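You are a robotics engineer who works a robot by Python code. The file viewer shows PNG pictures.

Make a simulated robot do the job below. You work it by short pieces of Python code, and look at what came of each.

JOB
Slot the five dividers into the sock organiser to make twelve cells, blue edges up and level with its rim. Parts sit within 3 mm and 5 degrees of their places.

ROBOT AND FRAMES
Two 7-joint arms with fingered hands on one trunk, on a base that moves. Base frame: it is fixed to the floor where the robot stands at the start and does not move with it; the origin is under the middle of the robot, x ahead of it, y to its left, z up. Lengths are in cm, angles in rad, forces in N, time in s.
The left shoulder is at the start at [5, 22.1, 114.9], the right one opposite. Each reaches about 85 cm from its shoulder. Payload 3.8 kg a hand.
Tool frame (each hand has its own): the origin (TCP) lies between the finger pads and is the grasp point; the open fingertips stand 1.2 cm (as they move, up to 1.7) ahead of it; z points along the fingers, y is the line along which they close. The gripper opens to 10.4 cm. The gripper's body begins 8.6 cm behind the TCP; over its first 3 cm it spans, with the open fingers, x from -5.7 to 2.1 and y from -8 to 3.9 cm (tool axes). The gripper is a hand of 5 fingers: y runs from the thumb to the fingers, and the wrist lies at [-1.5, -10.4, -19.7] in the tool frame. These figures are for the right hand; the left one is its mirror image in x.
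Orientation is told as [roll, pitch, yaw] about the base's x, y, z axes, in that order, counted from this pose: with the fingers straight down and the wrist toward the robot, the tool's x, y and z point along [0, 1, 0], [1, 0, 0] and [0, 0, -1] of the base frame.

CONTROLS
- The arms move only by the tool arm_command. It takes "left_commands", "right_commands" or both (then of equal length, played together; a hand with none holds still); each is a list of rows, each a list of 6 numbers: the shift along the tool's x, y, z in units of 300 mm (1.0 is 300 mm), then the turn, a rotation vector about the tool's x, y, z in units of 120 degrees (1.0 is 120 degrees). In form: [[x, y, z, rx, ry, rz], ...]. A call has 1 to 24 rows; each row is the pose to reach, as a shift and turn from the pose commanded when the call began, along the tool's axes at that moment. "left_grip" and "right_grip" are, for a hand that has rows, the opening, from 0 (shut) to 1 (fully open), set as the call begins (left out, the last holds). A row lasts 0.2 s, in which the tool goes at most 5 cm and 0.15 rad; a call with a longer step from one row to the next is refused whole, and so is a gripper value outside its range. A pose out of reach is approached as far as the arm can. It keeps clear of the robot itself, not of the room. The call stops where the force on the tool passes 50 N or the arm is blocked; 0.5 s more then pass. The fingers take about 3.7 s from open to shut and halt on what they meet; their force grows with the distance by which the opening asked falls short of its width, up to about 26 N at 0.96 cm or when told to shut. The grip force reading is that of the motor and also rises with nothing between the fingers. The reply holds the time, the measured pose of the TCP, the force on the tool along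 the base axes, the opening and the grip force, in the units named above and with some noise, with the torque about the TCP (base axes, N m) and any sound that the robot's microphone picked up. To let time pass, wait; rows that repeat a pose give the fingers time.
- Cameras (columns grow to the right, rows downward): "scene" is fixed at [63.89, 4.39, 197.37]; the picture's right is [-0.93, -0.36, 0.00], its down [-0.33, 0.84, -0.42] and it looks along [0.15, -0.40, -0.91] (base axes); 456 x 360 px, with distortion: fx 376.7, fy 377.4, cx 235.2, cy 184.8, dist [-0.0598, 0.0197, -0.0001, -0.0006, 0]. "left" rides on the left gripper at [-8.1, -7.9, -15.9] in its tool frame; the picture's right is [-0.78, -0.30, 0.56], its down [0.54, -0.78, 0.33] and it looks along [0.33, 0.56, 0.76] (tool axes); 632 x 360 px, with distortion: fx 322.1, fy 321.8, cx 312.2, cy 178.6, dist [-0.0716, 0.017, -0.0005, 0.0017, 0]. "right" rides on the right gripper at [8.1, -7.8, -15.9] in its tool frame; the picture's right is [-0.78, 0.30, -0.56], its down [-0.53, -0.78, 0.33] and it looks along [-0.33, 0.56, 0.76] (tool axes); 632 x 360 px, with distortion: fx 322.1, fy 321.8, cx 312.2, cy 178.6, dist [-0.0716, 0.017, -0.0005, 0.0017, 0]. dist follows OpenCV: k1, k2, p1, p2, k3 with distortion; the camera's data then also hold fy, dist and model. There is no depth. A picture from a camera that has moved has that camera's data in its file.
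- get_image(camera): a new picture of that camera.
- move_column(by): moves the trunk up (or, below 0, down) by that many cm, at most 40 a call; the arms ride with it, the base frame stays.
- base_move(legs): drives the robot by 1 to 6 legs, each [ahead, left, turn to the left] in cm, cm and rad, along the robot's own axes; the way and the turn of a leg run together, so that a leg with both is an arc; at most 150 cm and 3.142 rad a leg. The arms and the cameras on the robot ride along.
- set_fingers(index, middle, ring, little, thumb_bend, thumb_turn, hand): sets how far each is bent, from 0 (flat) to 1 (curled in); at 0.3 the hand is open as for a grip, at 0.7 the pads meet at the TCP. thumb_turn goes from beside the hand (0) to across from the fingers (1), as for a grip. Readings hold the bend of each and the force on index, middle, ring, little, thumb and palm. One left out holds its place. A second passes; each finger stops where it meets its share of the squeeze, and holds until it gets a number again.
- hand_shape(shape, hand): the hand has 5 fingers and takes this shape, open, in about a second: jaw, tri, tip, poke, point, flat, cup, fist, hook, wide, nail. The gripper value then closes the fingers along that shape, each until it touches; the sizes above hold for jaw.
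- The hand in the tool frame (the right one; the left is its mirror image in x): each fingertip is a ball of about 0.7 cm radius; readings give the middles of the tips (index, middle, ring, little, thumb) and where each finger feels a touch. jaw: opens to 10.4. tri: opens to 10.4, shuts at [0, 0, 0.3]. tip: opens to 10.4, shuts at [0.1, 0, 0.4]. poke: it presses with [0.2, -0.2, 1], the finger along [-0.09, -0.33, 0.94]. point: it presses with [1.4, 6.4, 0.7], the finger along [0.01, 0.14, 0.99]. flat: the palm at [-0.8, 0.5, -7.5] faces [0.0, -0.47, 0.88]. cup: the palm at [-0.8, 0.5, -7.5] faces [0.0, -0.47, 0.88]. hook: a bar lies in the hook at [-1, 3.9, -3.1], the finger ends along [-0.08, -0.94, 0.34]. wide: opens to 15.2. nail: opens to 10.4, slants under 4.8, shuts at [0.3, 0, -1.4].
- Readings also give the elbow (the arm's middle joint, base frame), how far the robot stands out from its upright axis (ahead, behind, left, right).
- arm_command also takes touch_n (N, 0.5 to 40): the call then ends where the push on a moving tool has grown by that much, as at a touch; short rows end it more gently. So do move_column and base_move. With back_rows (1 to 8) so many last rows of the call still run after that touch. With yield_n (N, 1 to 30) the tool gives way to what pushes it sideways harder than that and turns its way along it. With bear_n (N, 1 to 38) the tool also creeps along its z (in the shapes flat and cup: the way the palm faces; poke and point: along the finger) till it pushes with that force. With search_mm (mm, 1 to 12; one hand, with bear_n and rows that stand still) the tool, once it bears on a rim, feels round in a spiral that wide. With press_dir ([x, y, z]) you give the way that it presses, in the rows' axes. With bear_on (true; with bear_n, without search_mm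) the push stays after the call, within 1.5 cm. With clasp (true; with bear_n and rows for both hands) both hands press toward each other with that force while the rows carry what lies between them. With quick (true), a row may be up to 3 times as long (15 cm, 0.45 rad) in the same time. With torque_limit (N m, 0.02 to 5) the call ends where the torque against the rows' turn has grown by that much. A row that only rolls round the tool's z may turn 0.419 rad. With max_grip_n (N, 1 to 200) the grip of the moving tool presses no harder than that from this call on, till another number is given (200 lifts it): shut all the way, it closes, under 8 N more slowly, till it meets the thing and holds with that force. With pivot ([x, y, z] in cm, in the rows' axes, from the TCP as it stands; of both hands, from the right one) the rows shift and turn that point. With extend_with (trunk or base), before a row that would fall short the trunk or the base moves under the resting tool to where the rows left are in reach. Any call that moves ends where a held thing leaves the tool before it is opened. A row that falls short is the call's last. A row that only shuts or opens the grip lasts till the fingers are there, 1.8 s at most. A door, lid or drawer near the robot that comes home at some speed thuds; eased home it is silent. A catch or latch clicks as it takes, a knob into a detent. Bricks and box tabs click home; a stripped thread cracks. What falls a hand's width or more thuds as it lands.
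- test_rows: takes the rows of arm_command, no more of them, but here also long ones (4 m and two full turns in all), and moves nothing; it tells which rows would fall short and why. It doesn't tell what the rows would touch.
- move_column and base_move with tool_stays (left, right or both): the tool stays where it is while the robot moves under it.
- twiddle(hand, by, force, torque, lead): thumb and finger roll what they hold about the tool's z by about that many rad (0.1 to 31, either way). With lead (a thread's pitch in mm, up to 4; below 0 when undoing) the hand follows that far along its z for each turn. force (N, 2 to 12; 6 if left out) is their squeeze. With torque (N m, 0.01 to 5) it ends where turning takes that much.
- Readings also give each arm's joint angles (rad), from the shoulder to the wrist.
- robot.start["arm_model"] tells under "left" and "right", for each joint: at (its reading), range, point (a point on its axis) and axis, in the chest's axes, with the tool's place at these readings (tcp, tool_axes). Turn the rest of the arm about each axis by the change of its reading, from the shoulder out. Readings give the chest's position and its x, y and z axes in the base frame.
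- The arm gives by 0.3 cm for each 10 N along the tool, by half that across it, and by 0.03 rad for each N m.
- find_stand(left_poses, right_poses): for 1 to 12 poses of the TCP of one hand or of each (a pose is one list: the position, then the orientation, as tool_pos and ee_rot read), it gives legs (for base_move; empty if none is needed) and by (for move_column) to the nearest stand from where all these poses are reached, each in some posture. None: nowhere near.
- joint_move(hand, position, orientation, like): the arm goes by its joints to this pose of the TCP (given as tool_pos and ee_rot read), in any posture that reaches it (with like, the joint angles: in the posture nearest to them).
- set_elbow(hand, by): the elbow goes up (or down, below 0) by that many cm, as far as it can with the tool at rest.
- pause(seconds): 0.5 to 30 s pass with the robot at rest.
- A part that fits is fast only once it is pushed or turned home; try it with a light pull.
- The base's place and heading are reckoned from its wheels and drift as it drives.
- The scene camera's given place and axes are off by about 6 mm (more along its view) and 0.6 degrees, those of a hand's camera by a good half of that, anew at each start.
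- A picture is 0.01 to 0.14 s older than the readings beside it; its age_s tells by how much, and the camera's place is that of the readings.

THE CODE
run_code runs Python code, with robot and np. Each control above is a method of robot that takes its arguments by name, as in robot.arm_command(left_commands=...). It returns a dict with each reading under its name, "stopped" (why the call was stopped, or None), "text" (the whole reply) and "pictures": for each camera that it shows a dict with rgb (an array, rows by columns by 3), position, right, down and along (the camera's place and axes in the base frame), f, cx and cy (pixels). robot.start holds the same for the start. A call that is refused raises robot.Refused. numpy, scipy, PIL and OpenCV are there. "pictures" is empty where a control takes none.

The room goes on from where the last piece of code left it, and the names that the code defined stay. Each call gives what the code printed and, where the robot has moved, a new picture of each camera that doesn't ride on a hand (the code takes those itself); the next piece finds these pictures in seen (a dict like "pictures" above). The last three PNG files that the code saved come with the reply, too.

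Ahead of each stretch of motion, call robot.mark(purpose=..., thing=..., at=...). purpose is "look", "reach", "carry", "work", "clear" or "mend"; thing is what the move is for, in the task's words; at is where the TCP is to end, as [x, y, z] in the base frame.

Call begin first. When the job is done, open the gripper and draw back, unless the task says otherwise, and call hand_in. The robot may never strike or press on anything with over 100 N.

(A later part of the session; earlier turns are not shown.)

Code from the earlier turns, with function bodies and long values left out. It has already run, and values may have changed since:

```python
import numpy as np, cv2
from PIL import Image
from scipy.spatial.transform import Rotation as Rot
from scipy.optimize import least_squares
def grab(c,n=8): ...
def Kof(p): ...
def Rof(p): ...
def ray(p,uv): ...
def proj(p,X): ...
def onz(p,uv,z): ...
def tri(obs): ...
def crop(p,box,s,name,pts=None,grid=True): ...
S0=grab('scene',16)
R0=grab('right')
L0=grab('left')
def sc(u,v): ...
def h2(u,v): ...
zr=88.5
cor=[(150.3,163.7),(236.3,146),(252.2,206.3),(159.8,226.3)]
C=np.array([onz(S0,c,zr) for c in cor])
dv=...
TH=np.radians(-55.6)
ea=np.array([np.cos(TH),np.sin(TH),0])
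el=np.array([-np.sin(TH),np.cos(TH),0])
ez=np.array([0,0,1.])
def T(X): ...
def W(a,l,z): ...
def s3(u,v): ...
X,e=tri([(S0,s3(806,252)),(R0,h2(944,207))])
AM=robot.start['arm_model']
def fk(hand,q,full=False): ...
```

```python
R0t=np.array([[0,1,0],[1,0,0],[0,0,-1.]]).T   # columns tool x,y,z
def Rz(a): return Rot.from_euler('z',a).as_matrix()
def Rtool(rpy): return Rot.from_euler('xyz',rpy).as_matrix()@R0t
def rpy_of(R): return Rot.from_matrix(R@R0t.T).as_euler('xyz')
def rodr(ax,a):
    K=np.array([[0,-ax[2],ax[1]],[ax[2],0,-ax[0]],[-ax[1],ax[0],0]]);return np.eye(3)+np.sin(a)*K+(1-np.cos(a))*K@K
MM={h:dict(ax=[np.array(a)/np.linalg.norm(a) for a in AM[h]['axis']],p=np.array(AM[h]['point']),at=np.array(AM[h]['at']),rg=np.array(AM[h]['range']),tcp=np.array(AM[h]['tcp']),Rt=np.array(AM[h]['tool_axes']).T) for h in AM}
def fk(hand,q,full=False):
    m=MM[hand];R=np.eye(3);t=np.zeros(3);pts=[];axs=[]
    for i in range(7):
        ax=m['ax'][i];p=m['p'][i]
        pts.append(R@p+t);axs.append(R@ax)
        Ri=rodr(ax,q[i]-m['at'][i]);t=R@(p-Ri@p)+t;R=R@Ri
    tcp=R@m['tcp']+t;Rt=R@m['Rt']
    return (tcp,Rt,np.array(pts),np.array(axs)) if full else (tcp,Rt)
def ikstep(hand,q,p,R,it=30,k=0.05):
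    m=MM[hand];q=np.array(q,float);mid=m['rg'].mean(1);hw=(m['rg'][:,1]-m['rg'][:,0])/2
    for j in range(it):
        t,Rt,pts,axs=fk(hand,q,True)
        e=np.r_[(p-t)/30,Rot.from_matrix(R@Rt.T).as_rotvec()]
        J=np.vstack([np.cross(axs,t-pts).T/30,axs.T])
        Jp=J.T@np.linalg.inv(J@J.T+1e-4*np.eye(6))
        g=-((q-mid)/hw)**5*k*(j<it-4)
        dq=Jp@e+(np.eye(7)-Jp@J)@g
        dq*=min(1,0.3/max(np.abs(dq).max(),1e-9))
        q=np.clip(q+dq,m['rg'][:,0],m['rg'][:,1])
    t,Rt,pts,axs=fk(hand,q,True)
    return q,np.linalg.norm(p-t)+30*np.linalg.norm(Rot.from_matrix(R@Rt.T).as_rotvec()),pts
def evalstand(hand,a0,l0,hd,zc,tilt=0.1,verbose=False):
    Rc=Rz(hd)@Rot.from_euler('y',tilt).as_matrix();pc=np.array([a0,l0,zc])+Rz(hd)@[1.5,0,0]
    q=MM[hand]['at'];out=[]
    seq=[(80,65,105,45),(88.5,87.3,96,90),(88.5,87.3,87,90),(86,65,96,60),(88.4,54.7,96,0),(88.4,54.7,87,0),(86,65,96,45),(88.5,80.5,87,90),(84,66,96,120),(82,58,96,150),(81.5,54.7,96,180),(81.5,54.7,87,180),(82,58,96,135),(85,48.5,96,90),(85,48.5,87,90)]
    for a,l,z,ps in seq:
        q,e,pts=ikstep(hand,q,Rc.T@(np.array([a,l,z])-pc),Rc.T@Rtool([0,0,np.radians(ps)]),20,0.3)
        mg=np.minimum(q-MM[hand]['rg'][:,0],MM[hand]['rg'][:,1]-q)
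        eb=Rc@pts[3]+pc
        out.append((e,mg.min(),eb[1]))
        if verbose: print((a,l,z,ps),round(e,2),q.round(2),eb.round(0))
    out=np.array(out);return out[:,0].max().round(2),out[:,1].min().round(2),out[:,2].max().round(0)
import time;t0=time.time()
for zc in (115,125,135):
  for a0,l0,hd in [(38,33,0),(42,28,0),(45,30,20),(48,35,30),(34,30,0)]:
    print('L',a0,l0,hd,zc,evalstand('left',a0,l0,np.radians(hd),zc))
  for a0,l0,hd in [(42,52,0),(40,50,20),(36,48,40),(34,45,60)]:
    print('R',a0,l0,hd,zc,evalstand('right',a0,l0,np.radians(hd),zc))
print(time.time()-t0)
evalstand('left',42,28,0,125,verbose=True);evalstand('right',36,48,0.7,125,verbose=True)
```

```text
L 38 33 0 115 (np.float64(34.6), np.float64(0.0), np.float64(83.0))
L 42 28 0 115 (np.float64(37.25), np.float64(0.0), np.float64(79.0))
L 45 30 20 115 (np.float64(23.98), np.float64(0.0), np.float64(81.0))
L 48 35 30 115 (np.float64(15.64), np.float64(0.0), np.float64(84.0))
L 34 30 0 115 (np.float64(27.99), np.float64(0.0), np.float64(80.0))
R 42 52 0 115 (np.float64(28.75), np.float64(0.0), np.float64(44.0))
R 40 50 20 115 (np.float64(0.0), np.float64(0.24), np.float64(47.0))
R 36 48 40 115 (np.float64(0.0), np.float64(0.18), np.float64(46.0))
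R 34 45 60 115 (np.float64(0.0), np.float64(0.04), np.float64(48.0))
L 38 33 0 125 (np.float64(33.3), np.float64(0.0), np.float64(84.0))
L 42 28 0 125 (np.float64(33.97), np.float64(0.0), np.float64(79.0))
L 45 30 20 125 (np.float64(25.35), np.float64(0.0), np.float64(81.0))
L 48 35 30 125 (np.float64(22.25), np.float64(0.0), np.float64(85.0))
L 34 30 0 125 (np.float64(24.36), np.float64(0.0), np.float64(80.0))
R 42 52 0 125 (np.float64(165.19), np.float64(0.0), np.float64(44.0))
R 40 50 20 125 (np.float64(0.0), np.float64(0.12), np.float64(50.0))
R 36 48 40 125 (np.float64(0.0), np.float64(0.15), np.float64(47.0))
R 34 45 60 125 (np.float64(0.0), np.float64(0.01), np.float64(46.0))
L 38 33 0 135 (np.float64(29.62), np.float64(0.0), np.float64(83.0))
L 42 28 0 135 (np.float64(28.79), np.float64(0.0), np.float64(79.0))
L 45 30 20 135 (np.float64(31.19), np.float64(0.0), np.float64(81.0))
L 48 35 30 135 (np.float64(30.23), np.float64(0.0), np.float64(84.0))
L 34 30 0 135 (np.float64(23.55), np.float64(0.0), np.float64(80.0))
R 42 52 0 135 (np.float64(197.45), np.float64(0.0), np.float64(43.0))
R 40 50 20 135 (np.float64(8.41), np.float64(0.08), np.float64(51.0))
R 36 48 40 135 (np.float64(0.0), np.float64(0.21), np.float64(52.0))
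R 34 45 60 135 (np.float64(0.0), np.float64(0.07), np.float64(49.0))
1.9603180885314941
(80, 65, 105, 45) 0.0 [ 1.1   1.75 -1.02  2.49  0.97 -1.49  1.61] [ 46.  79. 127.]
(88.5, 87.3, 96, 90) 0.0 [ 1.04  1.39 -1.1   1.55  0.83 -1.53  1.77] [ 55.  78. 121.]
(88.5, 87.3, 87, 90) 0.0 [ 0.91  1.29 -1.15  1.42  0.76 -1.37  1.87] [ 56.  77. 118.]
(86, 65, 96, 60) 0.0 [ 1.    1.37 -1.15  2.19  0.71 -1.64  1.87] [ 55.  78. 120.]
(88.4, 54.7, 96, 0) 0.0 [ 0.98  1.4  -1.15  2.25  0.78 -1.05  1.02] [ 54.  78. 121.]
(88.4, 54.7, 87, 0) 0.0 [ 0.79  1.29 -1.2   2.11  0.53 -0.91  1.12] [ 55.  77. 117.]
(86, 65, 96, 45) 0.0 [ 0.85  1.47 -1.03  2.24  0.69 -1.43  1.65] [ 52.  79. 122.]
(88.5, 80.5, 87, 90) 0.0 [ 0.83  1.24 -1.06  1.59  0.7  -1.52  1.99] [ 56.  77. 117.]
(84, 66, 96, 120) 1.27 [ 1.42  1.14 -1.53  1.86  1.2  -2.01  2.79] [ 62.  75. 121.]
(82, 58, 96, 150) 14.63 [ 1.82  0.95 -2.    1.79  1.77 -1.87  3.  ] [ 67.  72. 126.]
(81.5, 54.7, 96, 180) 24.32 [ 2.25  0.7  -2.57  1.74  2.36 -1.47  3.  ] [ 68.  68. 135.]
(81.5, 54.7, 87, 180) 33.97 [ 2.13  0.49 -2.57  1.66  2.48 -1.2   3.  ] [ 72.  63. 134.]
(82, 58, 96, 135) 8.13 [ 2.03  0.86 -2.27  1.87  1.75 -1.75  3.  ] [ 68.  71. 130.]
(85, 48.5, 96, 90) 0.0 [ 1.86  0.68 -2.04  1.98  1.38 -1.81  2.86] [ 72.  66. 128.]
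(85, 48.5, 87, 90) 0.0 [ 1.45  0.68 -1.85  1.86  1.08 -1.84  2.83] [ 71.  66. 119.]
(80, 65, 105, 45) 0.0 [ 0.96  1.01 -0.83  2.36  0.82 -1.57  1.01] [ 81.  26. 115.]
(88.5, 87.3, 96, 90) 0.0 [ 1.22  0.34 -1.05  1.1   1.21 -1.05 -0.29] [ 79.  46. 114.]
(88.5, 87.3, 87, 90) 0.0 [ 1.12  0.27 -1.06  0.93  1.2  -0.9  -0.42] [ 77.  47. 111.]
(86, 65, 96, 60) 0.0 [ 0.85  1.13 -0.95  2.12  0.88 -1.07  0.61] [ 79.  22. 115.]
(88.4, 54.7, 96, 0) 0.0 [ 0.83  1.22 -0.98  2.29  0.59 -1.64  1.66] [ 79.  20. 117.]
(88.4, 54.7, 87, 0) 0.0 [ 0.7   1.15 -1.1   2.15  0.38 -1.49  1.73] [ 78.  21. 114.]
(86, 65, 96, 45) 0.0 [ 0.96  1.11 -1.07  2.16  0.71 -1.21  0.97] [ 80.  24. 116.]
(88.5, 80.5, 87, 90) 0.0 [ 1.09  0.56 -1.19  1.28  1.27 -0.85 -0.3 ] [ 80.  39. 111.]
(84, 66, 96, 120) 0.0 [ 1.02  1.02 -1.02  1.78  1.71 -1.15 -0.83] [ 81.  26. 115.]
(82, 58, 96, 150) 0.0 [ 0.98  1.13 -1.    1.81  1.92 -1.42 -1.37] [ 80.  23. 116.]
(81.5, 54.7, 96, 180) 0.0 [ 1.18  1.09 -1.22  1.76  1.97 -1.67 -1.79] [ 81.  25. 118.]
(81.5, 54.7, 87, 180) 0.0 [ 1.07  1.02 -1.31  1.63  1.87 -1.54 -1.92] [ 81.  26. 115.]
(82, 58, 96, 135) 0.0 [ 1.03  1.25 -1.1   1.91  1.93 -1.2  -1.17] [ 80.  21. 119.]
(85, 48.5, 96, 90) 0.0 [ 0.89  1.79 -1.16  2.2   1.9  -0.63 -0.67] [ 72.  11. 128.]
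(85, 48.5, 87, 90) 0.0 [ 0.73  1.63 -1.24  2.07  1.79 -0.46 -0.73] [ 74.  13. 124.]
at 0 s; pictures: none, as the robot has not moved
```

```python
a0,l0,hd=38,47,np.radians(38)
st=robot.start
Rc0=np.array(st['chest axes']).T;pc0=np.array(st['chest position'])
Rc=Rz(hd)@Rc0;pc=np.array([a0,l0,0])+Rz(hd)@pc0
CAM={'left':(np.array([-8.1,-7.9,-15.9]),np.array([[-0.78,-0.30,0.56],[0.54,-0.78,0.33],[0.33,0.56,0.76]])),'right':(np.array([8.1,-7.8,-15.9]),np.array([[-0.78,0.30,-0.56],[-0.53,-0.78,0.33],[-0.33,0.56,0.76]]))}
def vcam(hand,t,Rt):
    c,A=CAM[hand];A=A@Rt.T
    return dict(position=t+Rt@c,right=A[0],down=A[1],along=A[2],f=322.1,fy=321.8,cx=312.2,cy=178.6,dist=np.array([-0.0716,0.017,-0.0005,0.0017,0]))
handpts=np.array([[0,7.4,0],[5.8,7,-2],[0,-6.8,0],[-2.4,4,-9],[5.8,4,-9],[-10,-9,-18]])
def res(q):
    t,Rt,pts,axs=fk('left',q,True);t=Rc@t+pc;Rt=Rc@Rt;pts=pts@Rc.T+pc
    cam=vcam('left',t,Rt);uv=proj(cam,[[85,57,88]])[0]
    hp=handpts@Rt.T+t
    rr=[(uv[0]-425)/15,(uv[1]-150)/20]
    rr+=list(np.maximum(hp[:,0]-63,0))+list(np.maximum(hp[:,1]-83,0))+list(np.maximum(pts[3:,1]-77,0))
    rr+=list(np.maximum(27-np.linalg.norm(np.vstack([hp,pts[3:]])[:,:2]-pc[:2],axis=1),0))
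    rr+=[(cam['position'][2]-114)/4]
    rr+=list((q-np.array([0.2,0.25,0,2.0,0,-0.8,0]))*np.array([1,3,1,2,0.3,1,0.3]))
    return np.array(rr)
best=[]
rng=np.random.default_rng(0)
for i in range(25):
    q=np.array([0.2,0.25,0,2.0,0,-0.8,0])+rng.normal(size=7)*[.1,.05,.2,.1,1,.4,1]
    lo,hi=MM['left']['rg'][:,0]+.15,MM['left']['rg'][:,1]-.15
    s=least_squares(res,np.clip(q,lo+.01,hi-.01),bounds=(lo,hi));best.append((s.cost,s.x))
best.sort(key=lambda x:x[0]);last=-1
for c,q in best:
    if c-last<0.01: continue
    last=c
    t,Rt,pts,axs=fk('left',q,True);tt=Rc@t+pc;cam=vcam('left',tt,Rc@Rt)
    print(round(c,2),q.round(2),'tcp',tt.round(0),'cam',cam['position'].round(0),'elb',(Rc@pts[3]+pc).round(0),'wr',(Rc@pts[5]+pc).round(0))
    print('   ',proj(cam,np.vstack([T(C),[[88,87,88],[88,74,88]]])).round(0).tolist(),'base',(Rc0@t+pc0).round(1),rpy_of(Rc0@Rt).round(2))
```

```text
1.02 [ 0.49  0.15 -0.68  2.36 -2.33 -1.41  0.02] tcp [ 45.  83. 126.] cam [ 61.  80. 114.] elb [36. 77. 88.] wr [ 57.  70. 113.]
    [[336.0, 236.0], [505.0, 185.0], [569.0, 44.0], [336.0, 85.0], [186.0, 232.0], [297.0, 203.0]] base [ 27.7  23.9 125.7] [ 2.4  -1.35 -0.57]
16.58 [-0.51  0.27 -0.09  2.36  1.26 -0.99  1.29] tcp [61. 66. 88.] cam [51. 81. 96.] elb [12. 64. 91.] wr [42. 78. 91.]
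    [[489.0, 43.0], [436.0, 209.0], [376.0, 303.0], [417.0, 113.0], [530.0, -176.0], [478.0, 12.0]] base [30.1  1.1 88.1] [-1.93  0.92 -0.26]
16.75 [-0.65  0.23  0.03  2.36  1.59 -0.68 -0.22] tcp [59. 71. 88.] cam [43. 74. 98.] elb [10. 62. 93.] wr [38. 78. 90.]
    [[370.0, 118.0], [511.0, 212.0], [582.0, 306.0], [364.0, 162.0], [260.0, 63.0], [338.0, 114.0]] base [31.6  6.  87.5] [-1.27 -0.2   0.05]
19.72 [ 0.07  0.3  -0.3   2.36  1.15 -1.55  2.09] tcp [65. 63. 94.] cam [ 63.  81. 103.] elb [24. 74. 87.] wr [ 52.  79. 103.]
    [[607.0, -45.0], [497.0, 174.0], [374.0, 250.0], [381.0, 54.0], [1542.0, -2036.0], [562.0, -98.0]] base [31.5 -3.8 94.2] [-1.79  1.36 -0.38]
36.27 [-0.42  0.25 -0.06  2.36  1.78 -0.94 -2.55] tcp [64. 71. 94.] cam [47. 74. 85.] elb [14. 65. 89.] wr [43. 80. 93.]
    [[445.0, 251.0], [430.0, 76.0], [403.0, -34.0], [424.0, 227.0], [456.0, 414.0], [448.0, 287.0]] base [35.4  3.  93.5] [ 1.41 -0.44 -2.1 ]
43.42 [ 1.27 -0.14 -2.42  0.9   1.86 -1.86 -0.78] tcp [52. 79. 70.] cam [63. 67. 81.] elb [ 52.  78. 101.] wr [72. 70. 76.]
    [[480.0, -46.0], [471.0, 238.0], [389.0, 407.0], [324.0, -60.0], [541.0, -954.0], [458.0, -147.0]] base [30.4 16.4 70.3] [-1.6   0.75 -3.08]
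50.97 [-1.   -0.08  0.14  2.36 -1.13 -1.86  0.48] tcp [ 8. 77. 80.] cam [27. 74. 76.] elb [ 10.  50. 100.] wr [30. 73. 86.]
    [[446.0, 194.0], [370.0, 89.0], [356.0, 29.0], [466.0, 170.0], [513.0, 279.0], [465.0, 212.0]] base [-5.1 41.6 80.1] [1.38 0.09 1.2 ]
84.86 [ 0.36  0.2  -1.12  1.09 -0.04 -1.86  2.85] tcp [49. 80. 51.] cam [62. 78. 65.] elb [32. 75. 87.] wr [58. 68. 68.]
    [[282.0, 162.0], [392.0, 14.0], [561.0, -13.0], [437.0, 215.0], [220.0, 313.0], [294.0, 208.0]] base [28.6 19.5 51.3] [-0.1  -0.25  1.84]
at 0 s; pictures: none, as the robot has not moved
```

```python
from scipy.spatial.transform import Slerp
def rd(n=1):
    rs=[robot.get_image(camera='scene') for i in range(n)]
    r={k:v for k,v in rs[-1].items() if k not in('pictures',)}
    for k in r:
        if k.endswith(('tool_pos','wrist_force','ft_torque','gripper_width','fingertips','joint angles','finger forces')): r[k]=np.mean([x[k] for x in rs],0)
        if k.endswith('ee_rot'): r[k]=Rot.from_euler('xyz',[x[k] for x in rs]).mean().as_euler('xyz')
    return r
def pose(h,r=None):
    r=r or rd(4); return np.array(r[h+'_tool_pos'],float),Rtool(r[h+'_ee_rot'])
def path(p0,Ra,wps,n=None,v=3.5,w=0.125,smooth=0.0):
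    Ps=np.array([p0]+[x[0] for x in wps]);Rs=Rot.from_matrix([Ra]+[x[1] for x in wps])
    c=[max(np.linalg.norm(Ps[i+1]-Ps[i])/v,(Rs[i+1]*Rs[i].inv()).magnitude()/w,1e-3) for i in range(len(wps))]
    s=np.r_[0,np.cumsum(c)]
    if n is None: n=int(np.ceil(s[-1]+1.3)) if s[-1]>1 else 2
    vel=np.ones(n)
    if n>=4: vel[0]=vel[-1]=0.45;vel[1]=vel[-2]=0.9
    u=np.minimum(np.cumsum(vel)/vel.sum()*s[-1],s[-1]);sl=Slerp(s,Rs);out=[]
    for x in u:
        hw=min(smooth,x,s[-1]-x);xs=np.clip(x+np.linspace(-hw,hw,9),0,s[-1])
        out.append((np.array([np.interp(xs,s,Ps[:,k]).mean() for k in range(3)]),sl(xs).mean().as_matrix()))
    return out
def rows(p0,Ra,ps): return [[float(x) for x in np.r_[Ra.T@(p-p0)/30,Rot.from_matrix(Ra.T@R).as_rotvec()/np.radians(120)]] for p,R in ps]
def show(r,h='right'):
    p,R=pose(h,r);e=np.degrees(rpy_of(Rz(-TH)@R))
    print('stop',r.get('stopped'),'| T',T(p).round(2),'rpy',e.round(2),'F',T(r[h+'_wrist_force']).round(1),'M',T(r[h+'_ft_torque']).round(2),'w',np.round(r[h+'_gripper_width'],2),'gf',r[h+'_gripper_force'],'ff',np.round(r[h+'_finger forces'],1))
    print('   q',np.round(r[h+'_joint angles'],2),'elbow',T(r[h+'_elbow']).round(1),{k:v for k,v in r.items() if 'sound' in k or 'heard' in k})
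def RT(psi): return Rtool([0,0,TH+np.radians(psi)])
r=robot.get_image(camera='scene');print([k for k in r])
pl,Rl=pose('left');pr,Rr=pose('right');print(pl,pr)
tr=Rz(-hd)@(np.array([83,42,104.])-[a0,l0,0]);print(tr)
PL=path(pl,Rl,[(np.array([34,13,74.]),Rtool([0,0,-0.25]))]);PR=path(pr,Rr,[(tr,Rtool([0,0,np.radians(70)-hd]))],n=len(PL))
print(len(PL));print(robot.test_rows(left_commands=rows(pl,Rl,PL),right_commands=rows(pr,Rr,PR))['text'])
# preview
def preview(a,l,z,psi):
    cam=vcam('right',W(a,l,z),RT(psi));im=(R0['rgb']*0.6).astype(np.uint8).copy()
    uv=proj(cam,C);cv2.polylines(im,[uv.astype(np.int32)],True,(255,200,0),1)
    for l_,h_ in [(87.3,14),(83.9,10.5),(80.5,14),(77.1,10.5),(73.7,10.5)]:
        uv=proj(cam,[W(88.5-h_,l_,88.7),W(88.5+h_,l_,88.7)]);cv2.polylines(im,[uv.astype(np.int32)],False,(80,160,255),2)
    return im
Image.fromarray(np.vstack([np.hstack([preview(83,42,104,70),preview(86,56,102,78)]),np.hstack([preview(88,70,99,85),preview(88.5,80.5,94,90)])])).save('pv.png')
```

```text
['stopped', 'text', 'taken', 'pictures']
Traceback (most recent call last):
  File "code7", line 31, in <module>
    pl,Rl=pose('left');pr,Rr=pose('right');print(pl,pr)
          ~~~~^^^^^^^^
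  File "code7", line 11, in pose
    r=r or rd(4); return np.array(r[h+'_tool_pos'],float),Rtool(r[h+'_ee_rot'])
                                  ~^^^^^^^^^^^^^^^
KeyError: 'left_tool_pos'
at 0 s; pictures: none, as the robot has not moved
```

```python
print(r['text'],r['taken'])
for i in range(4):
    p=robot.get_image(camera='right')['pictures']['right'];print(p['position'],p['along'],p['right'])
LAST=robot.start
def rd(n=1): return LAST
pl,Rl=pose('left');pr,Rr=pose('right');print(pl,pr)
tr=Rz(-hd)@(np.array([83,42,104.])-[a0,l0,0]);print(tr)
PL=path(pl,Rl,[(np.array([34,13,74.]),Rtool([0,0,-0.25]))]);PR=path(pr,Rr,[(tr,Rtool([0,0,np.radians(70)-hd]))],n=len(PL))
print(len(PL));print(robot.test_rows(left_commands=rows(pl,Rl,PL),right_commands=rows(pr,Rr,PR))['text'])
def preview(a,l,z,psi):
    cam=vcam('right',W(a,l,z),RT(psi));im=(R0['rgb']*0.6).astype(np.uint8).copy()
    uv=proj(cam,C);cv2.polylines(im,[uv.astype(np.int32)],True,(255,200,0),1)
    for l_,h_ in [(87.3,14),(83.9,10.5),(80.5,14),(77.1,10.5),(73.7,10.5)]:
        uv=proj(cam,[W(88.5-h_,l_,88.7),W(88.5+h_,l_,88.7)]);cv2.polylines(im,[uv.astype(np.int32)],False,(80,160,255),2)
    return im
Image.fromarray(np.vstack([np.hstack([preview(83,42,104,70),preview(86,56,102,78)]),np.hstack([preview(88,70,99,85),preview(88.5,80.5,94,90)])])).save('pv.png')
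```

```text
taken 
[ 31.77 -35.64 130.57] [ 0.5549 -0.3332 -0.7622] [ 0.2966 -0.7767  0.5556]
[ 31.77 -35.64 130.57] [ 0.5549 -0.3332 -0.7622] [ 0.2966 -0.7767  0.5556]
[ 31.77 -35.64 130.57] [ 0.5549 -0.3332 -0.7622] [ 0.2966 -0.7767  0.5556]
[ 31.77 -35.64 130.57] [ 0.5549 -0.3332 -0.7622] [ 0.2966 -0.7767  0.5556]
[ 46.3   -1.92 116.  ] [ 39.51 -43.82 114.75]
[ 32.38217654 -31.64482016 104.        ]
15
every row is in reach
left fingertips at the last pose, as now bent (base frame): [[39.5, 10.9, 73.7], [40.1, 12.5, 73.6], [40.6, 14.2, 74.0], [40.7, 15.7, 75.9], [28.4, 14.4, 73.8]]
right fingertips at the last pose, as now bent (base frame): [[37.0, -28.1, 103.7], [38.0, -29.5, 103.6], [38.9, -30.9, 104.0], [39.6, -32.3, 105.9], [27.4, -34.8, 103.8]]
at 0 s; pictures: scene, pv.png
```

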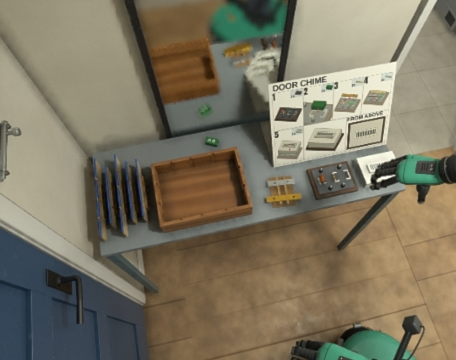

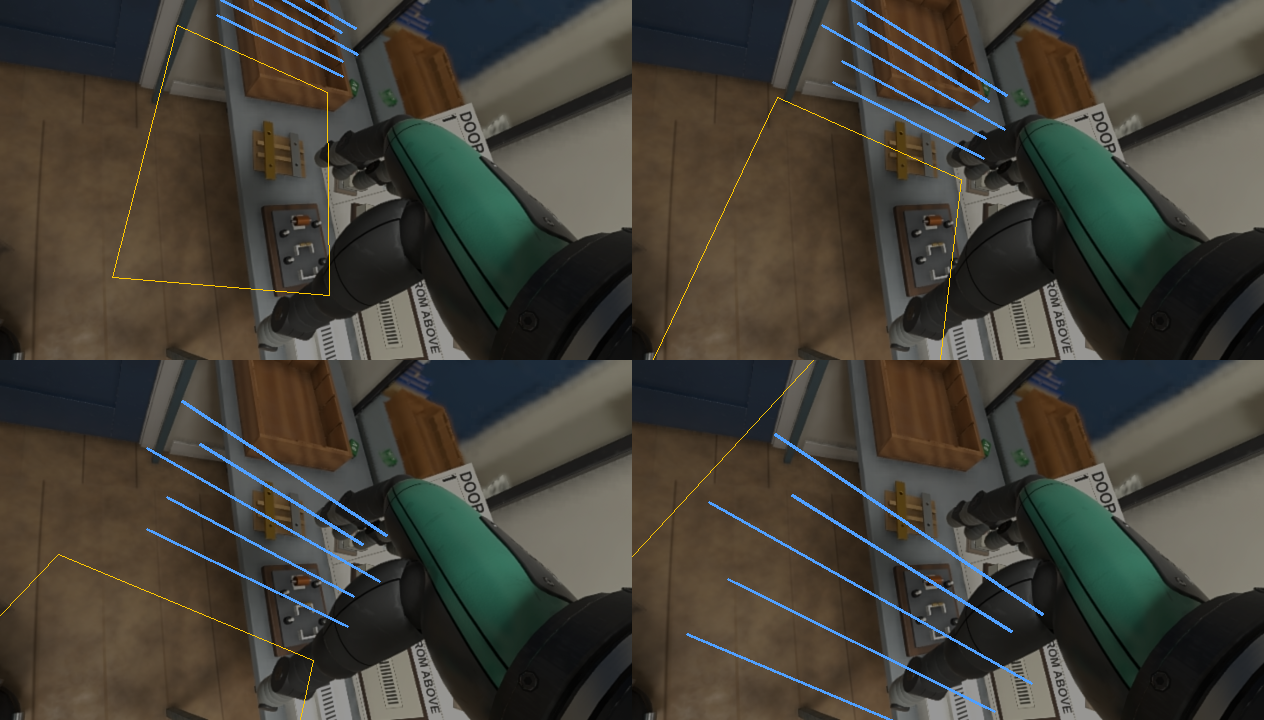

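```python
tr=Rz(-hd)@(np.array([86,43,104.])-[a0,l0,0]);print(tr)
PR=path(pr,Rr,[(tr,Rtool([0,0,np.radians(70)-hd]))],n=len(PL))
robot.mark(purpose='reach',thing='dividers',at=[float(x) for x in tr])
LAST=robot.arm_command(left_commands=rows(pl,Rl,PL),right_commands=rows(pr,Rr,PR),right_grip=0.17)
print(LAST['text'])
R1=grab('right',4);L1=grab('left',4)
Image.fromarray(R1['rgb']).resize((1264,720),Image.BICUBIC).save('r.png')
Image.fromarray(L1['rgb']).resize((1264,720),Image.BICUBIC).save('l.png')
```

```text
[ 35.36187027 -32.70379383 104.        ]
clock: 3.5
left_tool_pos: [34.21, 13.06, 74.01]
left_ee_rot: [-0.002, 0.002, -0.252]
left_wrist_force: [0.5, 0.0, 0.0]
left_ft_torque: [0.0, 0.0, -0.01]
left_gripper_width: 10.33
left_gripper_force: 0.0
left_shape: jaw
left_bend: [0.3, 0.3, 0.3, 0.3, 0.3, 0.97]
left_finger forces: [0.1, 0.0, 0.0, 0.1, 0.1, 0.0]
left_fingertips: [[-0.58, 5.82, 0.36], [1.1, 5.94, 0.42], [2.75, 5.99, -0.05], [4.33, 5.69, -1.9], [0.01, -5.88, 0.24]]
left_joint angles: [1.152, 1.108, -1.848, 2.363, 0.129, -1.077, 1.45]
left_elbow: [17.88, 46.77, 105.73]
right_tool_pos: [35.62, -32.83, 104.02]
right_ee_rot: [0.002, 0.0, 0.558]
right_wrist_force: [-0.7, 0.1, 0.7]
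right_ft_torque: [0.05, 0.01, 0.01]
right_gripper_width: 1.79
right_gripper_force: 0.0
right_shape: jaw
right_bend: [0.63, 0.63, 0.63, 0.63, 0.63, 1.0]
right_finger forces: [0.0, 0.0, 0.0, 0.0, 0.0, 0.1]
right_fingertips: [[0.56, 1.6, 0.34], [-1.14, 1.57, 0.45], [-2.79, 1.61, 0.03], [-4.31, 1.93, -1.14], [0.03, -1.6, 0.21]]
right_joint angles: [0.026, 0.988, 0.728, 2.344, 1.527, -1.724, -0.056]
right_elbow: [5.22, -47.53, 100.25]
left joints allow a turn about the tool's z of: [0.873, -1.745]
right joints allow a turn about the tool's z of: [0.524, -1.571]
trunk travel left (down, up): [-22.7, 22.9]
robot x, y, heading: [-0.42, 0.24, 0.005]
stands out: [42.0, 39.0, 53.5, 55.0]
chest position: [1.08, 0.1, 115.47]
chest axes: [[0.9904, 0.0, -0.1383], [0.0, 1.0, 0.0], [0.1383, 0.0, 0.9904]]
at 4 s; pictures: scene, r.png, l.png
```

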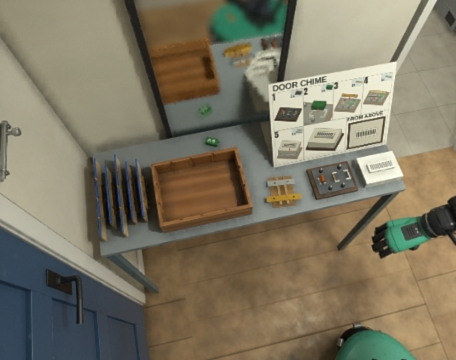

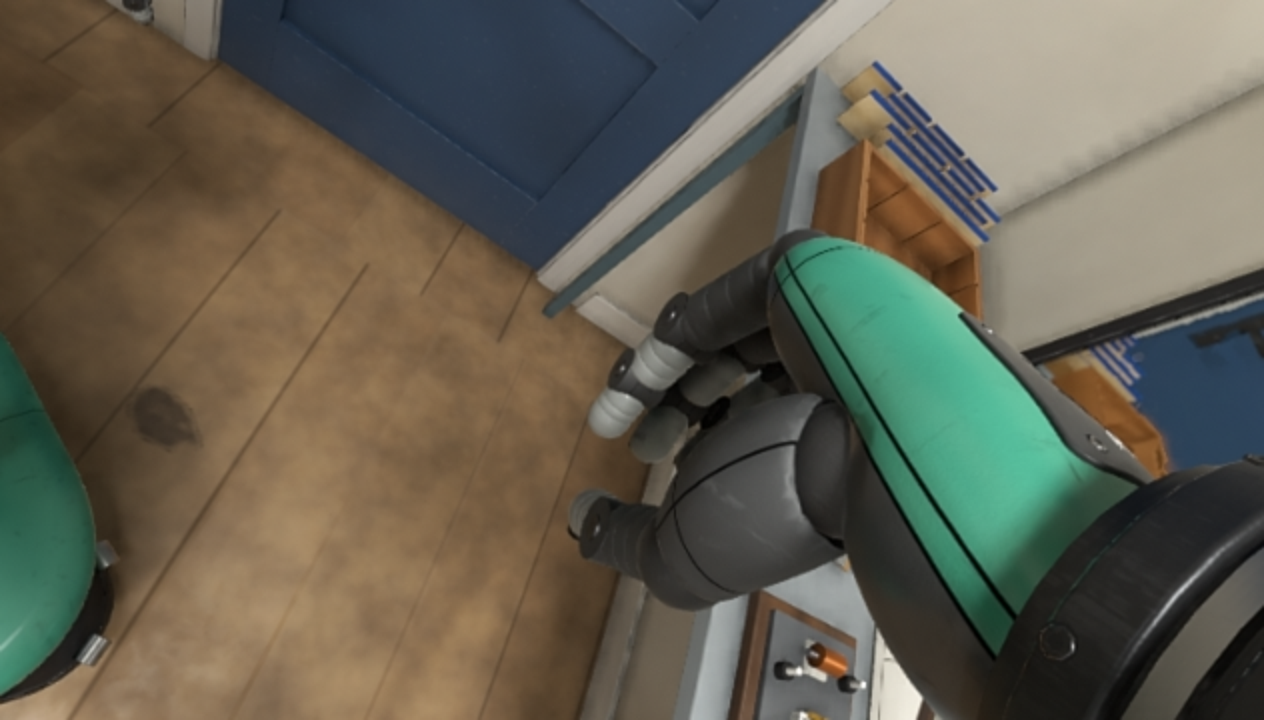

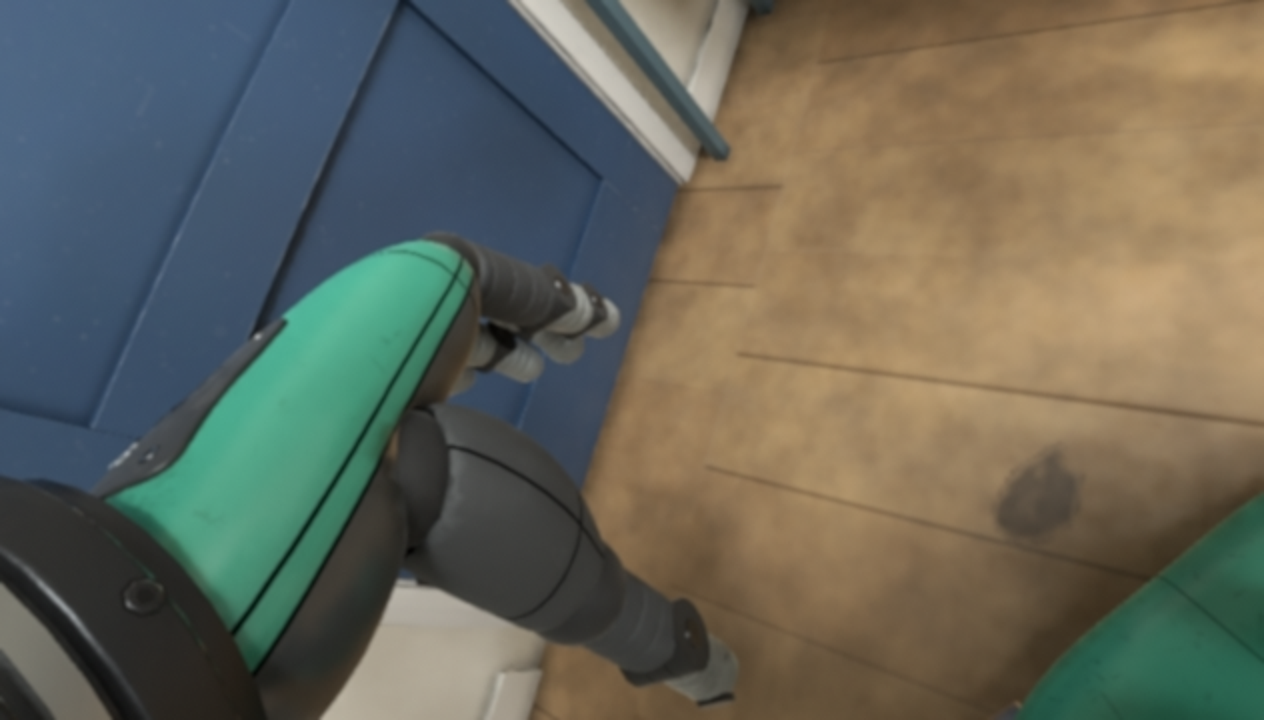

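```python
LAST=robot.set_elbow(hand='left',by=-19)
print({k:LAST[k] for k in ['stopped','left_elbow','left_joint angles','left_tool_pos','stands out','robot x, y, heading']})
for k in ['left_elbow','left_tool_pos','right_elbow','right_tool_pos']: print(k,(Rz(hd)@np.array(LAST[k])+[a0,l0,0]).round(1))
for uv in [(219,60),(535,270),(553,291),(578,312),(210,60)]: print(T(onz(R1,h2(*uv),0)).round(1))
X,e=tri([(S0,(94,157.7)),(R1,h2(997,189))]);print(T(X),e)
X,e=tri([(S0,(99.8,236.5)),(R1,h2(877,62))]);print(T(X),e)
# wall corner: vertical line seen from two cameras
A=[];b=[]
for p,uvs in [(S0,[s3(0,105),s3(140,305),s3(250,448)]),(R1,[h2(1010,211),h2(1260,85)])]:
    for uv in uvs:
        o,d=ray(p,uv);o=T(o);d=T(d);n=np.array([-d[1],d[0]]);n/=np.linalg.norm(n);A.append(n);b.append(n@o[:2])
print(np.linalg.lstsq(np.array(A),np.array(b),rcond=None)[0])
crop(R1,(400,20,520,140),9,'r.png');
```

```text
{'stopped': None, 'left_elbow': [-6.36, 27.46, 88.21], 'left_joint angles': [-0.365, 0.206, -0.243, 2.361, 0.014, -1.183, 0.08], 'left_tool_pos': [34.14, 12.97, 73.96], 'stands out': [42.0, 39.0, 33.2, 55.0], 'robot x, y, heading': [-0.42, 0.24, 0.005]}
left_elbow [16.1 64.7 88.2]
left_tool_pos [56.9 78.2 74. ]
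right_elbow [ 71.6  13.  100.2]
right_tool_pos [ 86.1  43.  103.8]
[-11.7  96.6   0. ]
[65.3 95.9  0. ]
[71.4 93.6  0. ]
[79.1 92.4  0. ]
[-12.8  95.3   0. ]
[102.4576221   87.45254372  88.19685013] [array([-0.2,  0.6]), array([0.6, 0.4])]
[74.63368894 87.52694006 88.30413522] [array([-0. ,  0.2]), array([0.2, 0.2])]
[112.2768281   93.86806144]
at 6 s; pictures: scene, r.png
```

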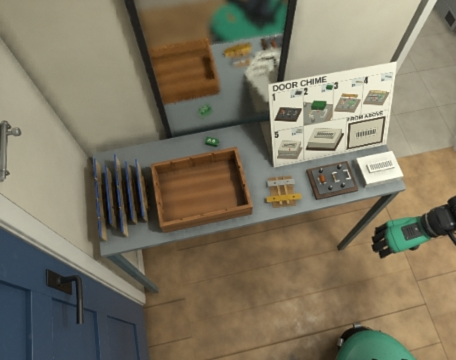

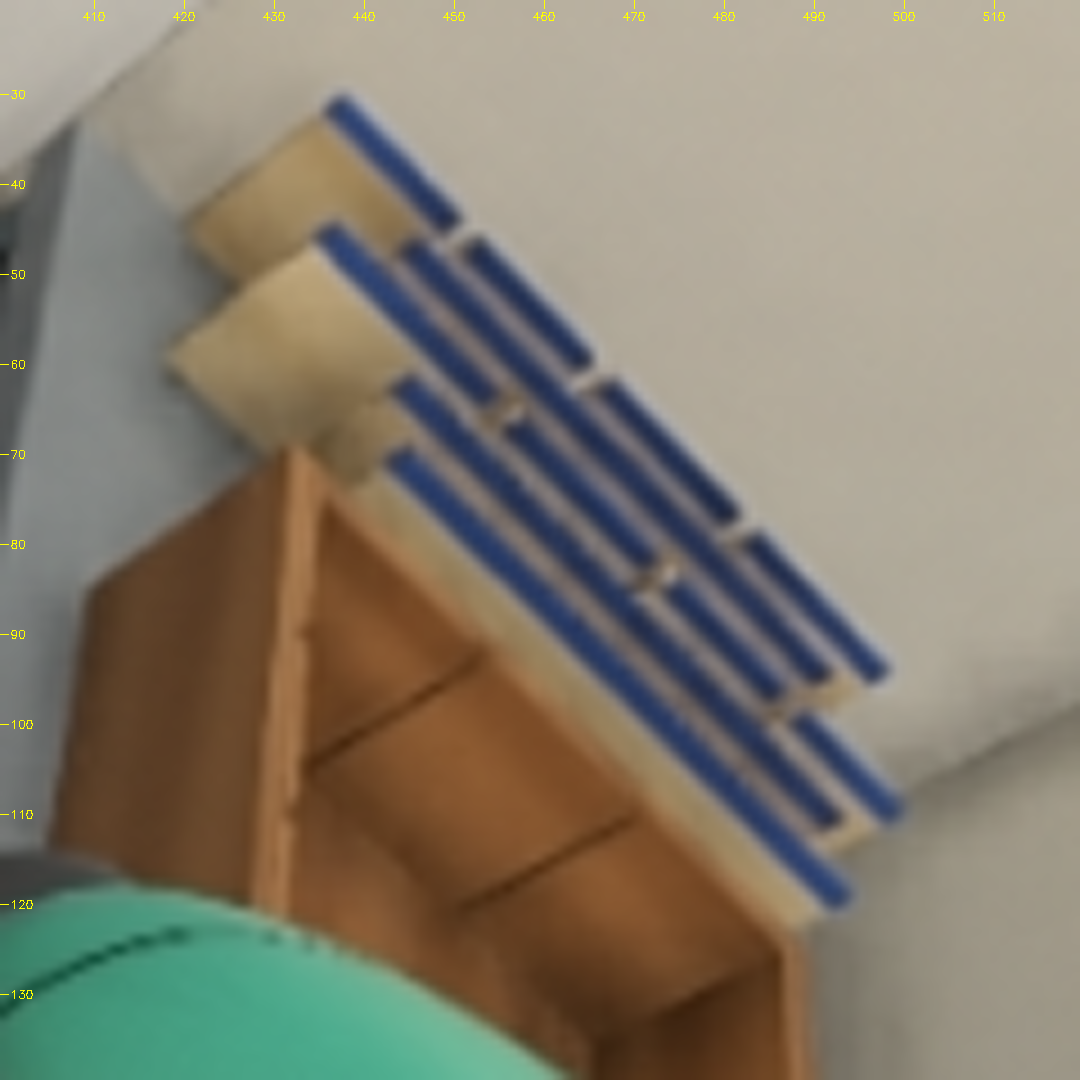

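```python
th=TH+hd;D=W(a0,l0,0);v=Rz(-th/2-0.005)@D/np.sinc(th/2/np.pi);print(v,th)
robot.mark(purpose='reach',thing='dividers',at=[float(x) for x in W(86,43,104)])
LAST=robot.base_move(legs=[[float(v[0]),float(v[1]),float(th)]])
print(LAST['text']);show(LAST)
V=[]
def snap(name='r.png',n=6):
    p=grab('right',n);p['rd']={k:v for k,v in LAST.items() if k not in('pictures','text')};V.append(p)
    Image.fromarray(p['rgb']).resize((1264,720),Image.BICUBIC).save(name);print('view',len(V)-1);return p
snap();
```

```text
[60.53363976  4.18792572  0.        ] -0.307177948351002
clock: 11.2
left_tool_pos: [96.66, -3.16, 74.1]
left_ee_rot: [-0.001, 0.002, -0.556]
left_wrist_force: [0.2, -0.3, 0.5]
left_ft_torque: [0.0, -0.01, -0.01]
left_gripper_width: 10.33
left_gripper_force: 0.1
left_shape: jaw
left_bend: [0.3, 0.3, 0.3, 0.3, 0.3, 0.97]
left_finger forces: [0.0, 0.0, 0.0, 0.0, 0.1, 0.0]
left_fingertips: [[-0.58, 5.82, 0.36], [1.1, 5.94, 0.42], [2.75, 5.99, -0.05], [4.33, 5.69, -1.9], [0.01, -5.88, 0.24]]
left_joint angles: [-0.363, 0.209, -0.246, 2.361, 0.01, -1.183, 0.084]
left_elbow: [62.34, 22.98, 88.26]
right_tool_pos: [83.95, -47.11, 103.92]
right_ee_rot: [0.001, -0.001, 0.25]
right_wrist_force: [-0.1, -0.3, 0.0]
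right_ft_torque: [0.0, -0.02, -0.02]
right_gripper_width: 1.79
right_gripper_force: 0.0
right_shape: jaw
right_bend: [0.63, 0.63, 0.63, 0.63, 0.63, 1.0]
right_finger forces: [0.0, 0.1, 0.1, 0.0, 0.0, 0.0]
right_fingertips: [[0.56, 1.6, 0.34], [-1.14, 1.57, 0.45], [-2.79, 1.61, 0.03], [-4.31, 1.93, -1.14], [0.03, -1.6, 0.21]]
right_joint angles: [0.026, 0.988, 0.726, 2.344, 1.527, -1.723, -0.056]
right_elbow: [50.93, -52.29, 100.27]
trunk travel left (down, up): [-22.7, 22.9]
robot x, y, heading: [60.47, -5.23, -0.306]
stands out: [42.0, 38.6, 33.2, 55.0]
chest position: [61.11, -5.54, 115.5]
chest axes: [[0.9439, -0.3001, -0.1377], [0.303, 0.953, 0.0005], [0.1311, -0.0422, 0.9905]]
stop None | T [ 86.3   42.65 103.92] rpy [ 6.000e-02 -6.000e-02  6.992e+01] F [ 0.2 -0.3  0. ] M [ 0.02 -0.01 -0.02] w 1.79 gf 0.0 ff [0.  0.1 0.1 0.  0.  0. ]
   q [ 0.03  0.99  0.73  2.34  1.53 -1.72 -0.06] elbow [ 71.9  12.5 100.3] {}
view 0
at 11 s; pictures: scene, r.png
```

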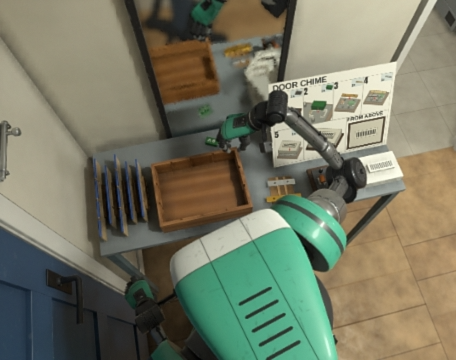

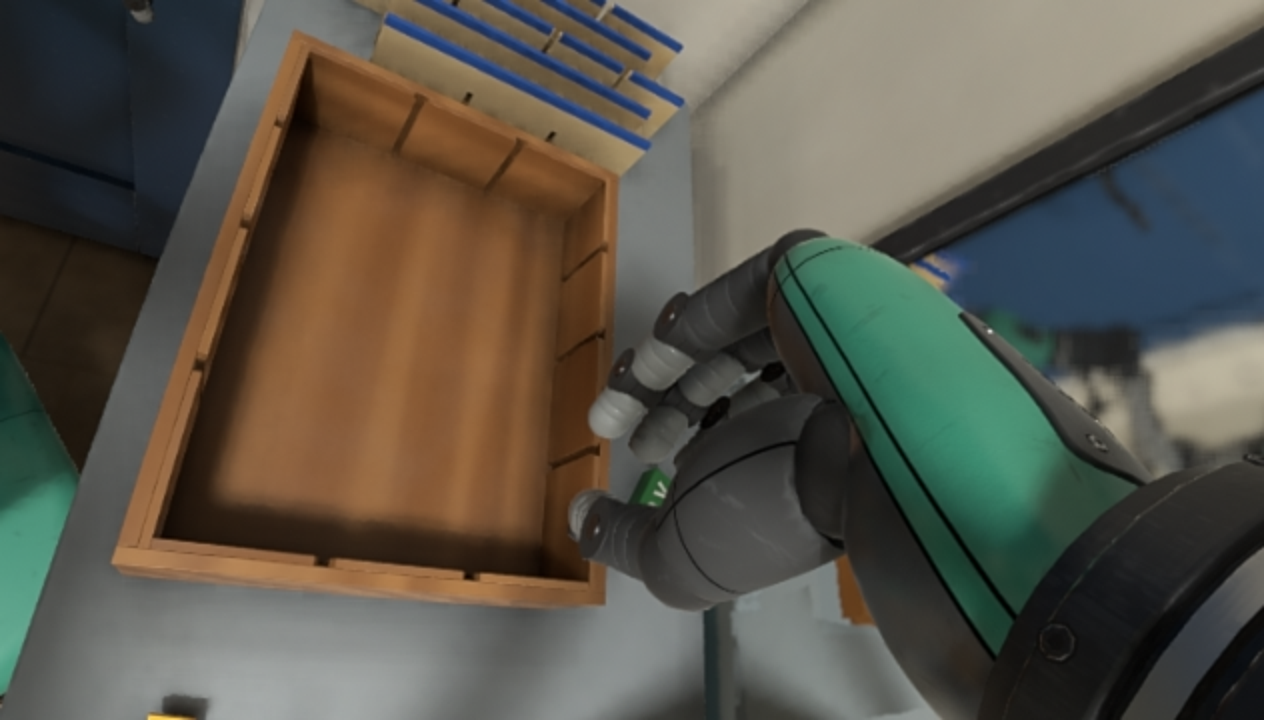

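```python
p=V[0]
crop(p,(130,0,350,130),6,'a.png');crop(p,(45,220,315,315),5,'b.png');crop(p,(80,40,320,240),5,'c.png')
for uv in [(296,31),(620,175),(606,596),(113,562)]: print(T(onz(p,h2(*uv),88.3)).round(2))
```

```text
[73.87 69.77 88.3 ]
[96.3  69.66 88.3 ]
[95.88 40.51 88.3 ]
[73.41 40.36 88.3 ]
at 11 s; pictures: a.png, b.png, c.png
```

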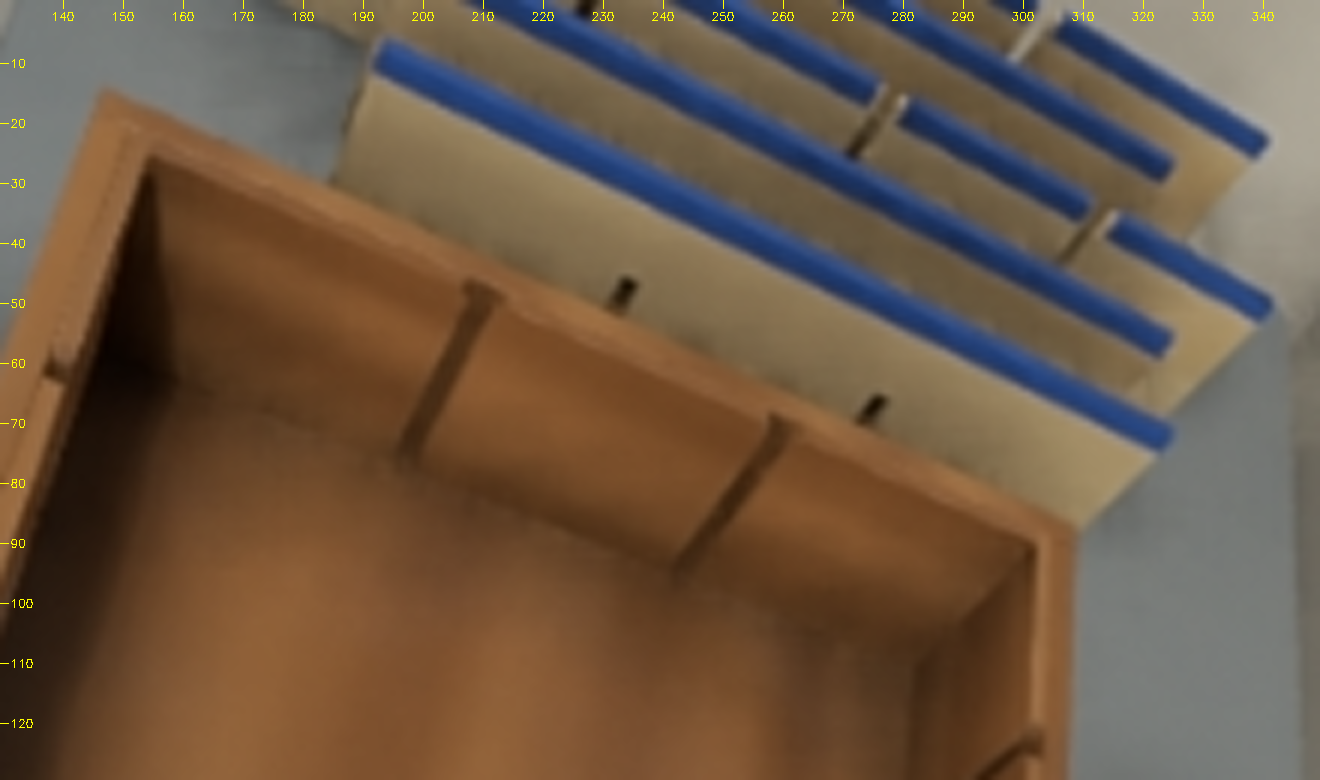

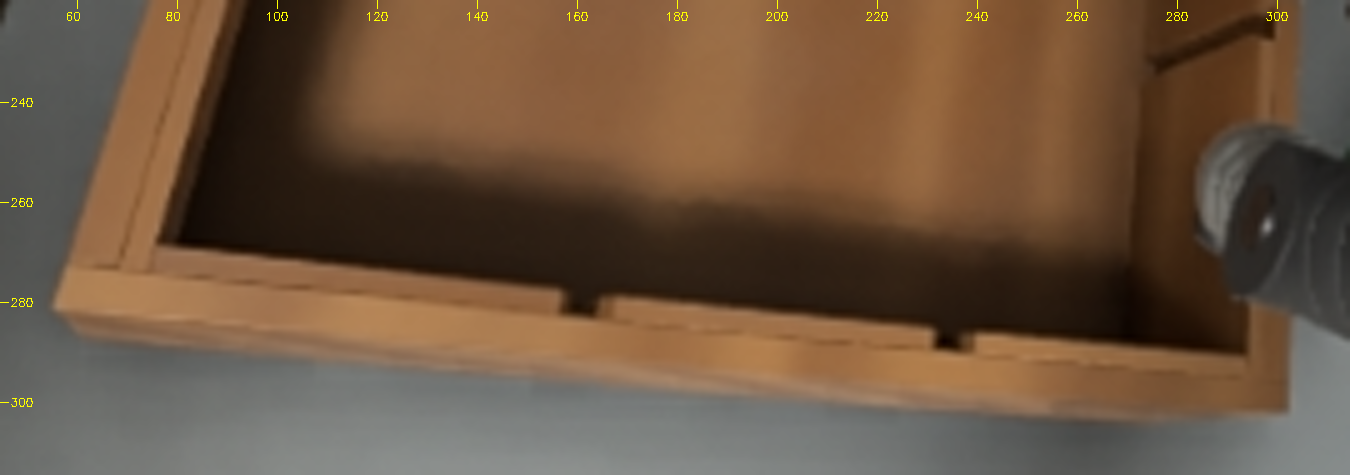

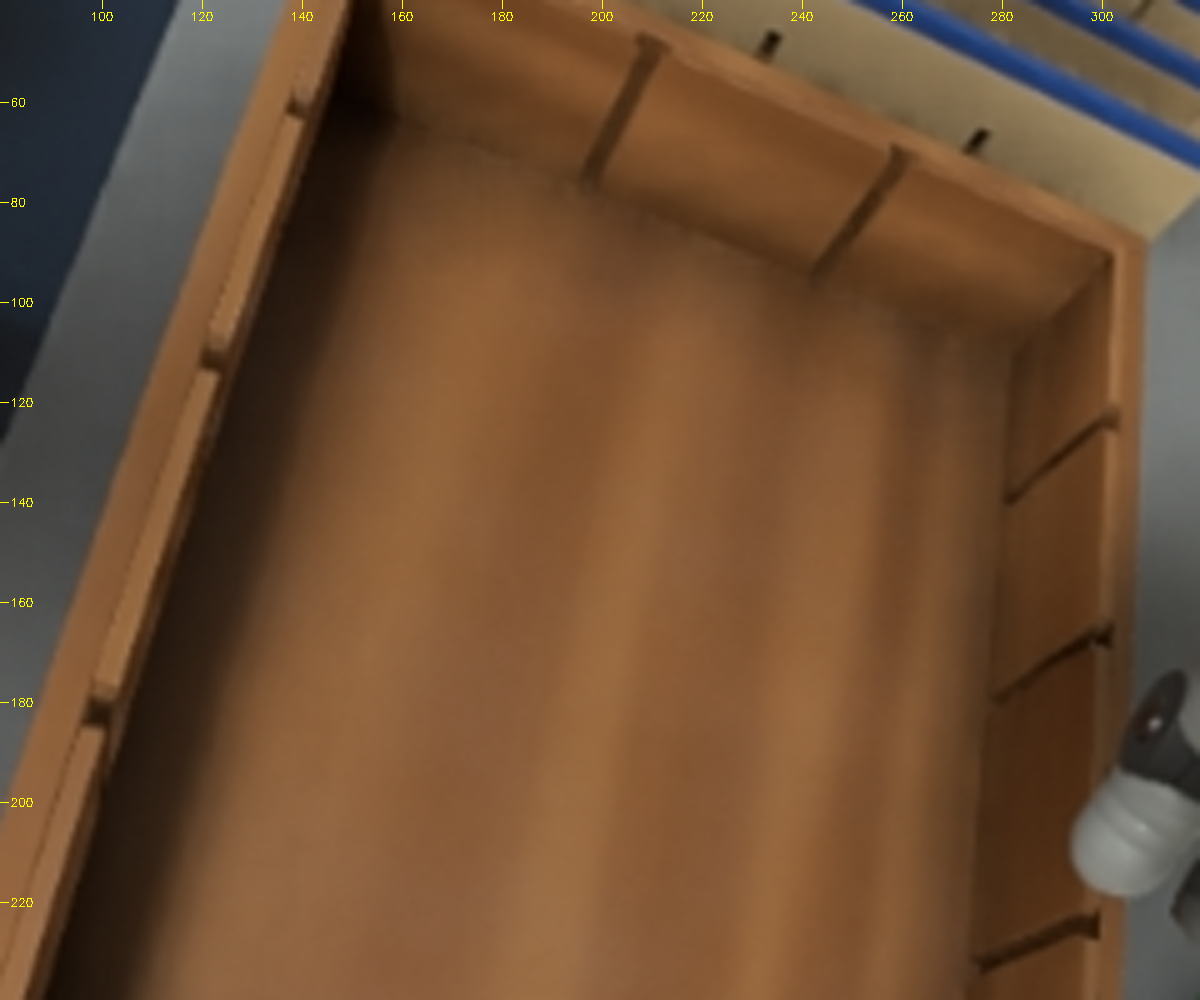

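```python
def go(wps,grip=None,n=None,v=3.5,w=0.125,smooth=0.0,test=True,**kw):
    global LAST
    p0,Ra=pose('right');ps=path(p0,Ra,wps,n,v,w,smooth);rw=rows(p0,Ra,ps)
    if test:
        t=robot.test_rows(right_commands=rw)['text']
        if not t.startswith('every row'): print(t);return None
    if grip is not None: kw['right_grip']=grip
    LAST=robot.arm_command(right_commands=rw,**kw);show(LAST);return LAST
def mark(purpose,thing,at): robot.mark(purpose=purpose,thing=thing,at=[round(float(x),2) for x in at])
mark('reach','first long divider',W(88.5,87.6,87.3))
go([(W(88,62,101),RT(82))]);snap();
```

```text
stop None | T [ 88.18  61.97 101.01] rpy [-0.17  0.11 82.13] F [-0.3 -0.1  0.5] M [-0.01 -0.02  0.01] w 1.8 gf 0.1 ff [0.  0.  0.  0.  0.1 0. ]
   q [ 0.96  0.95 -0.49  2.02  1.33 -1.47  0.01] elbow [ 81.4  23.8 104.7] {}
view 1
at 13 s; pictures: scene, r.png
```

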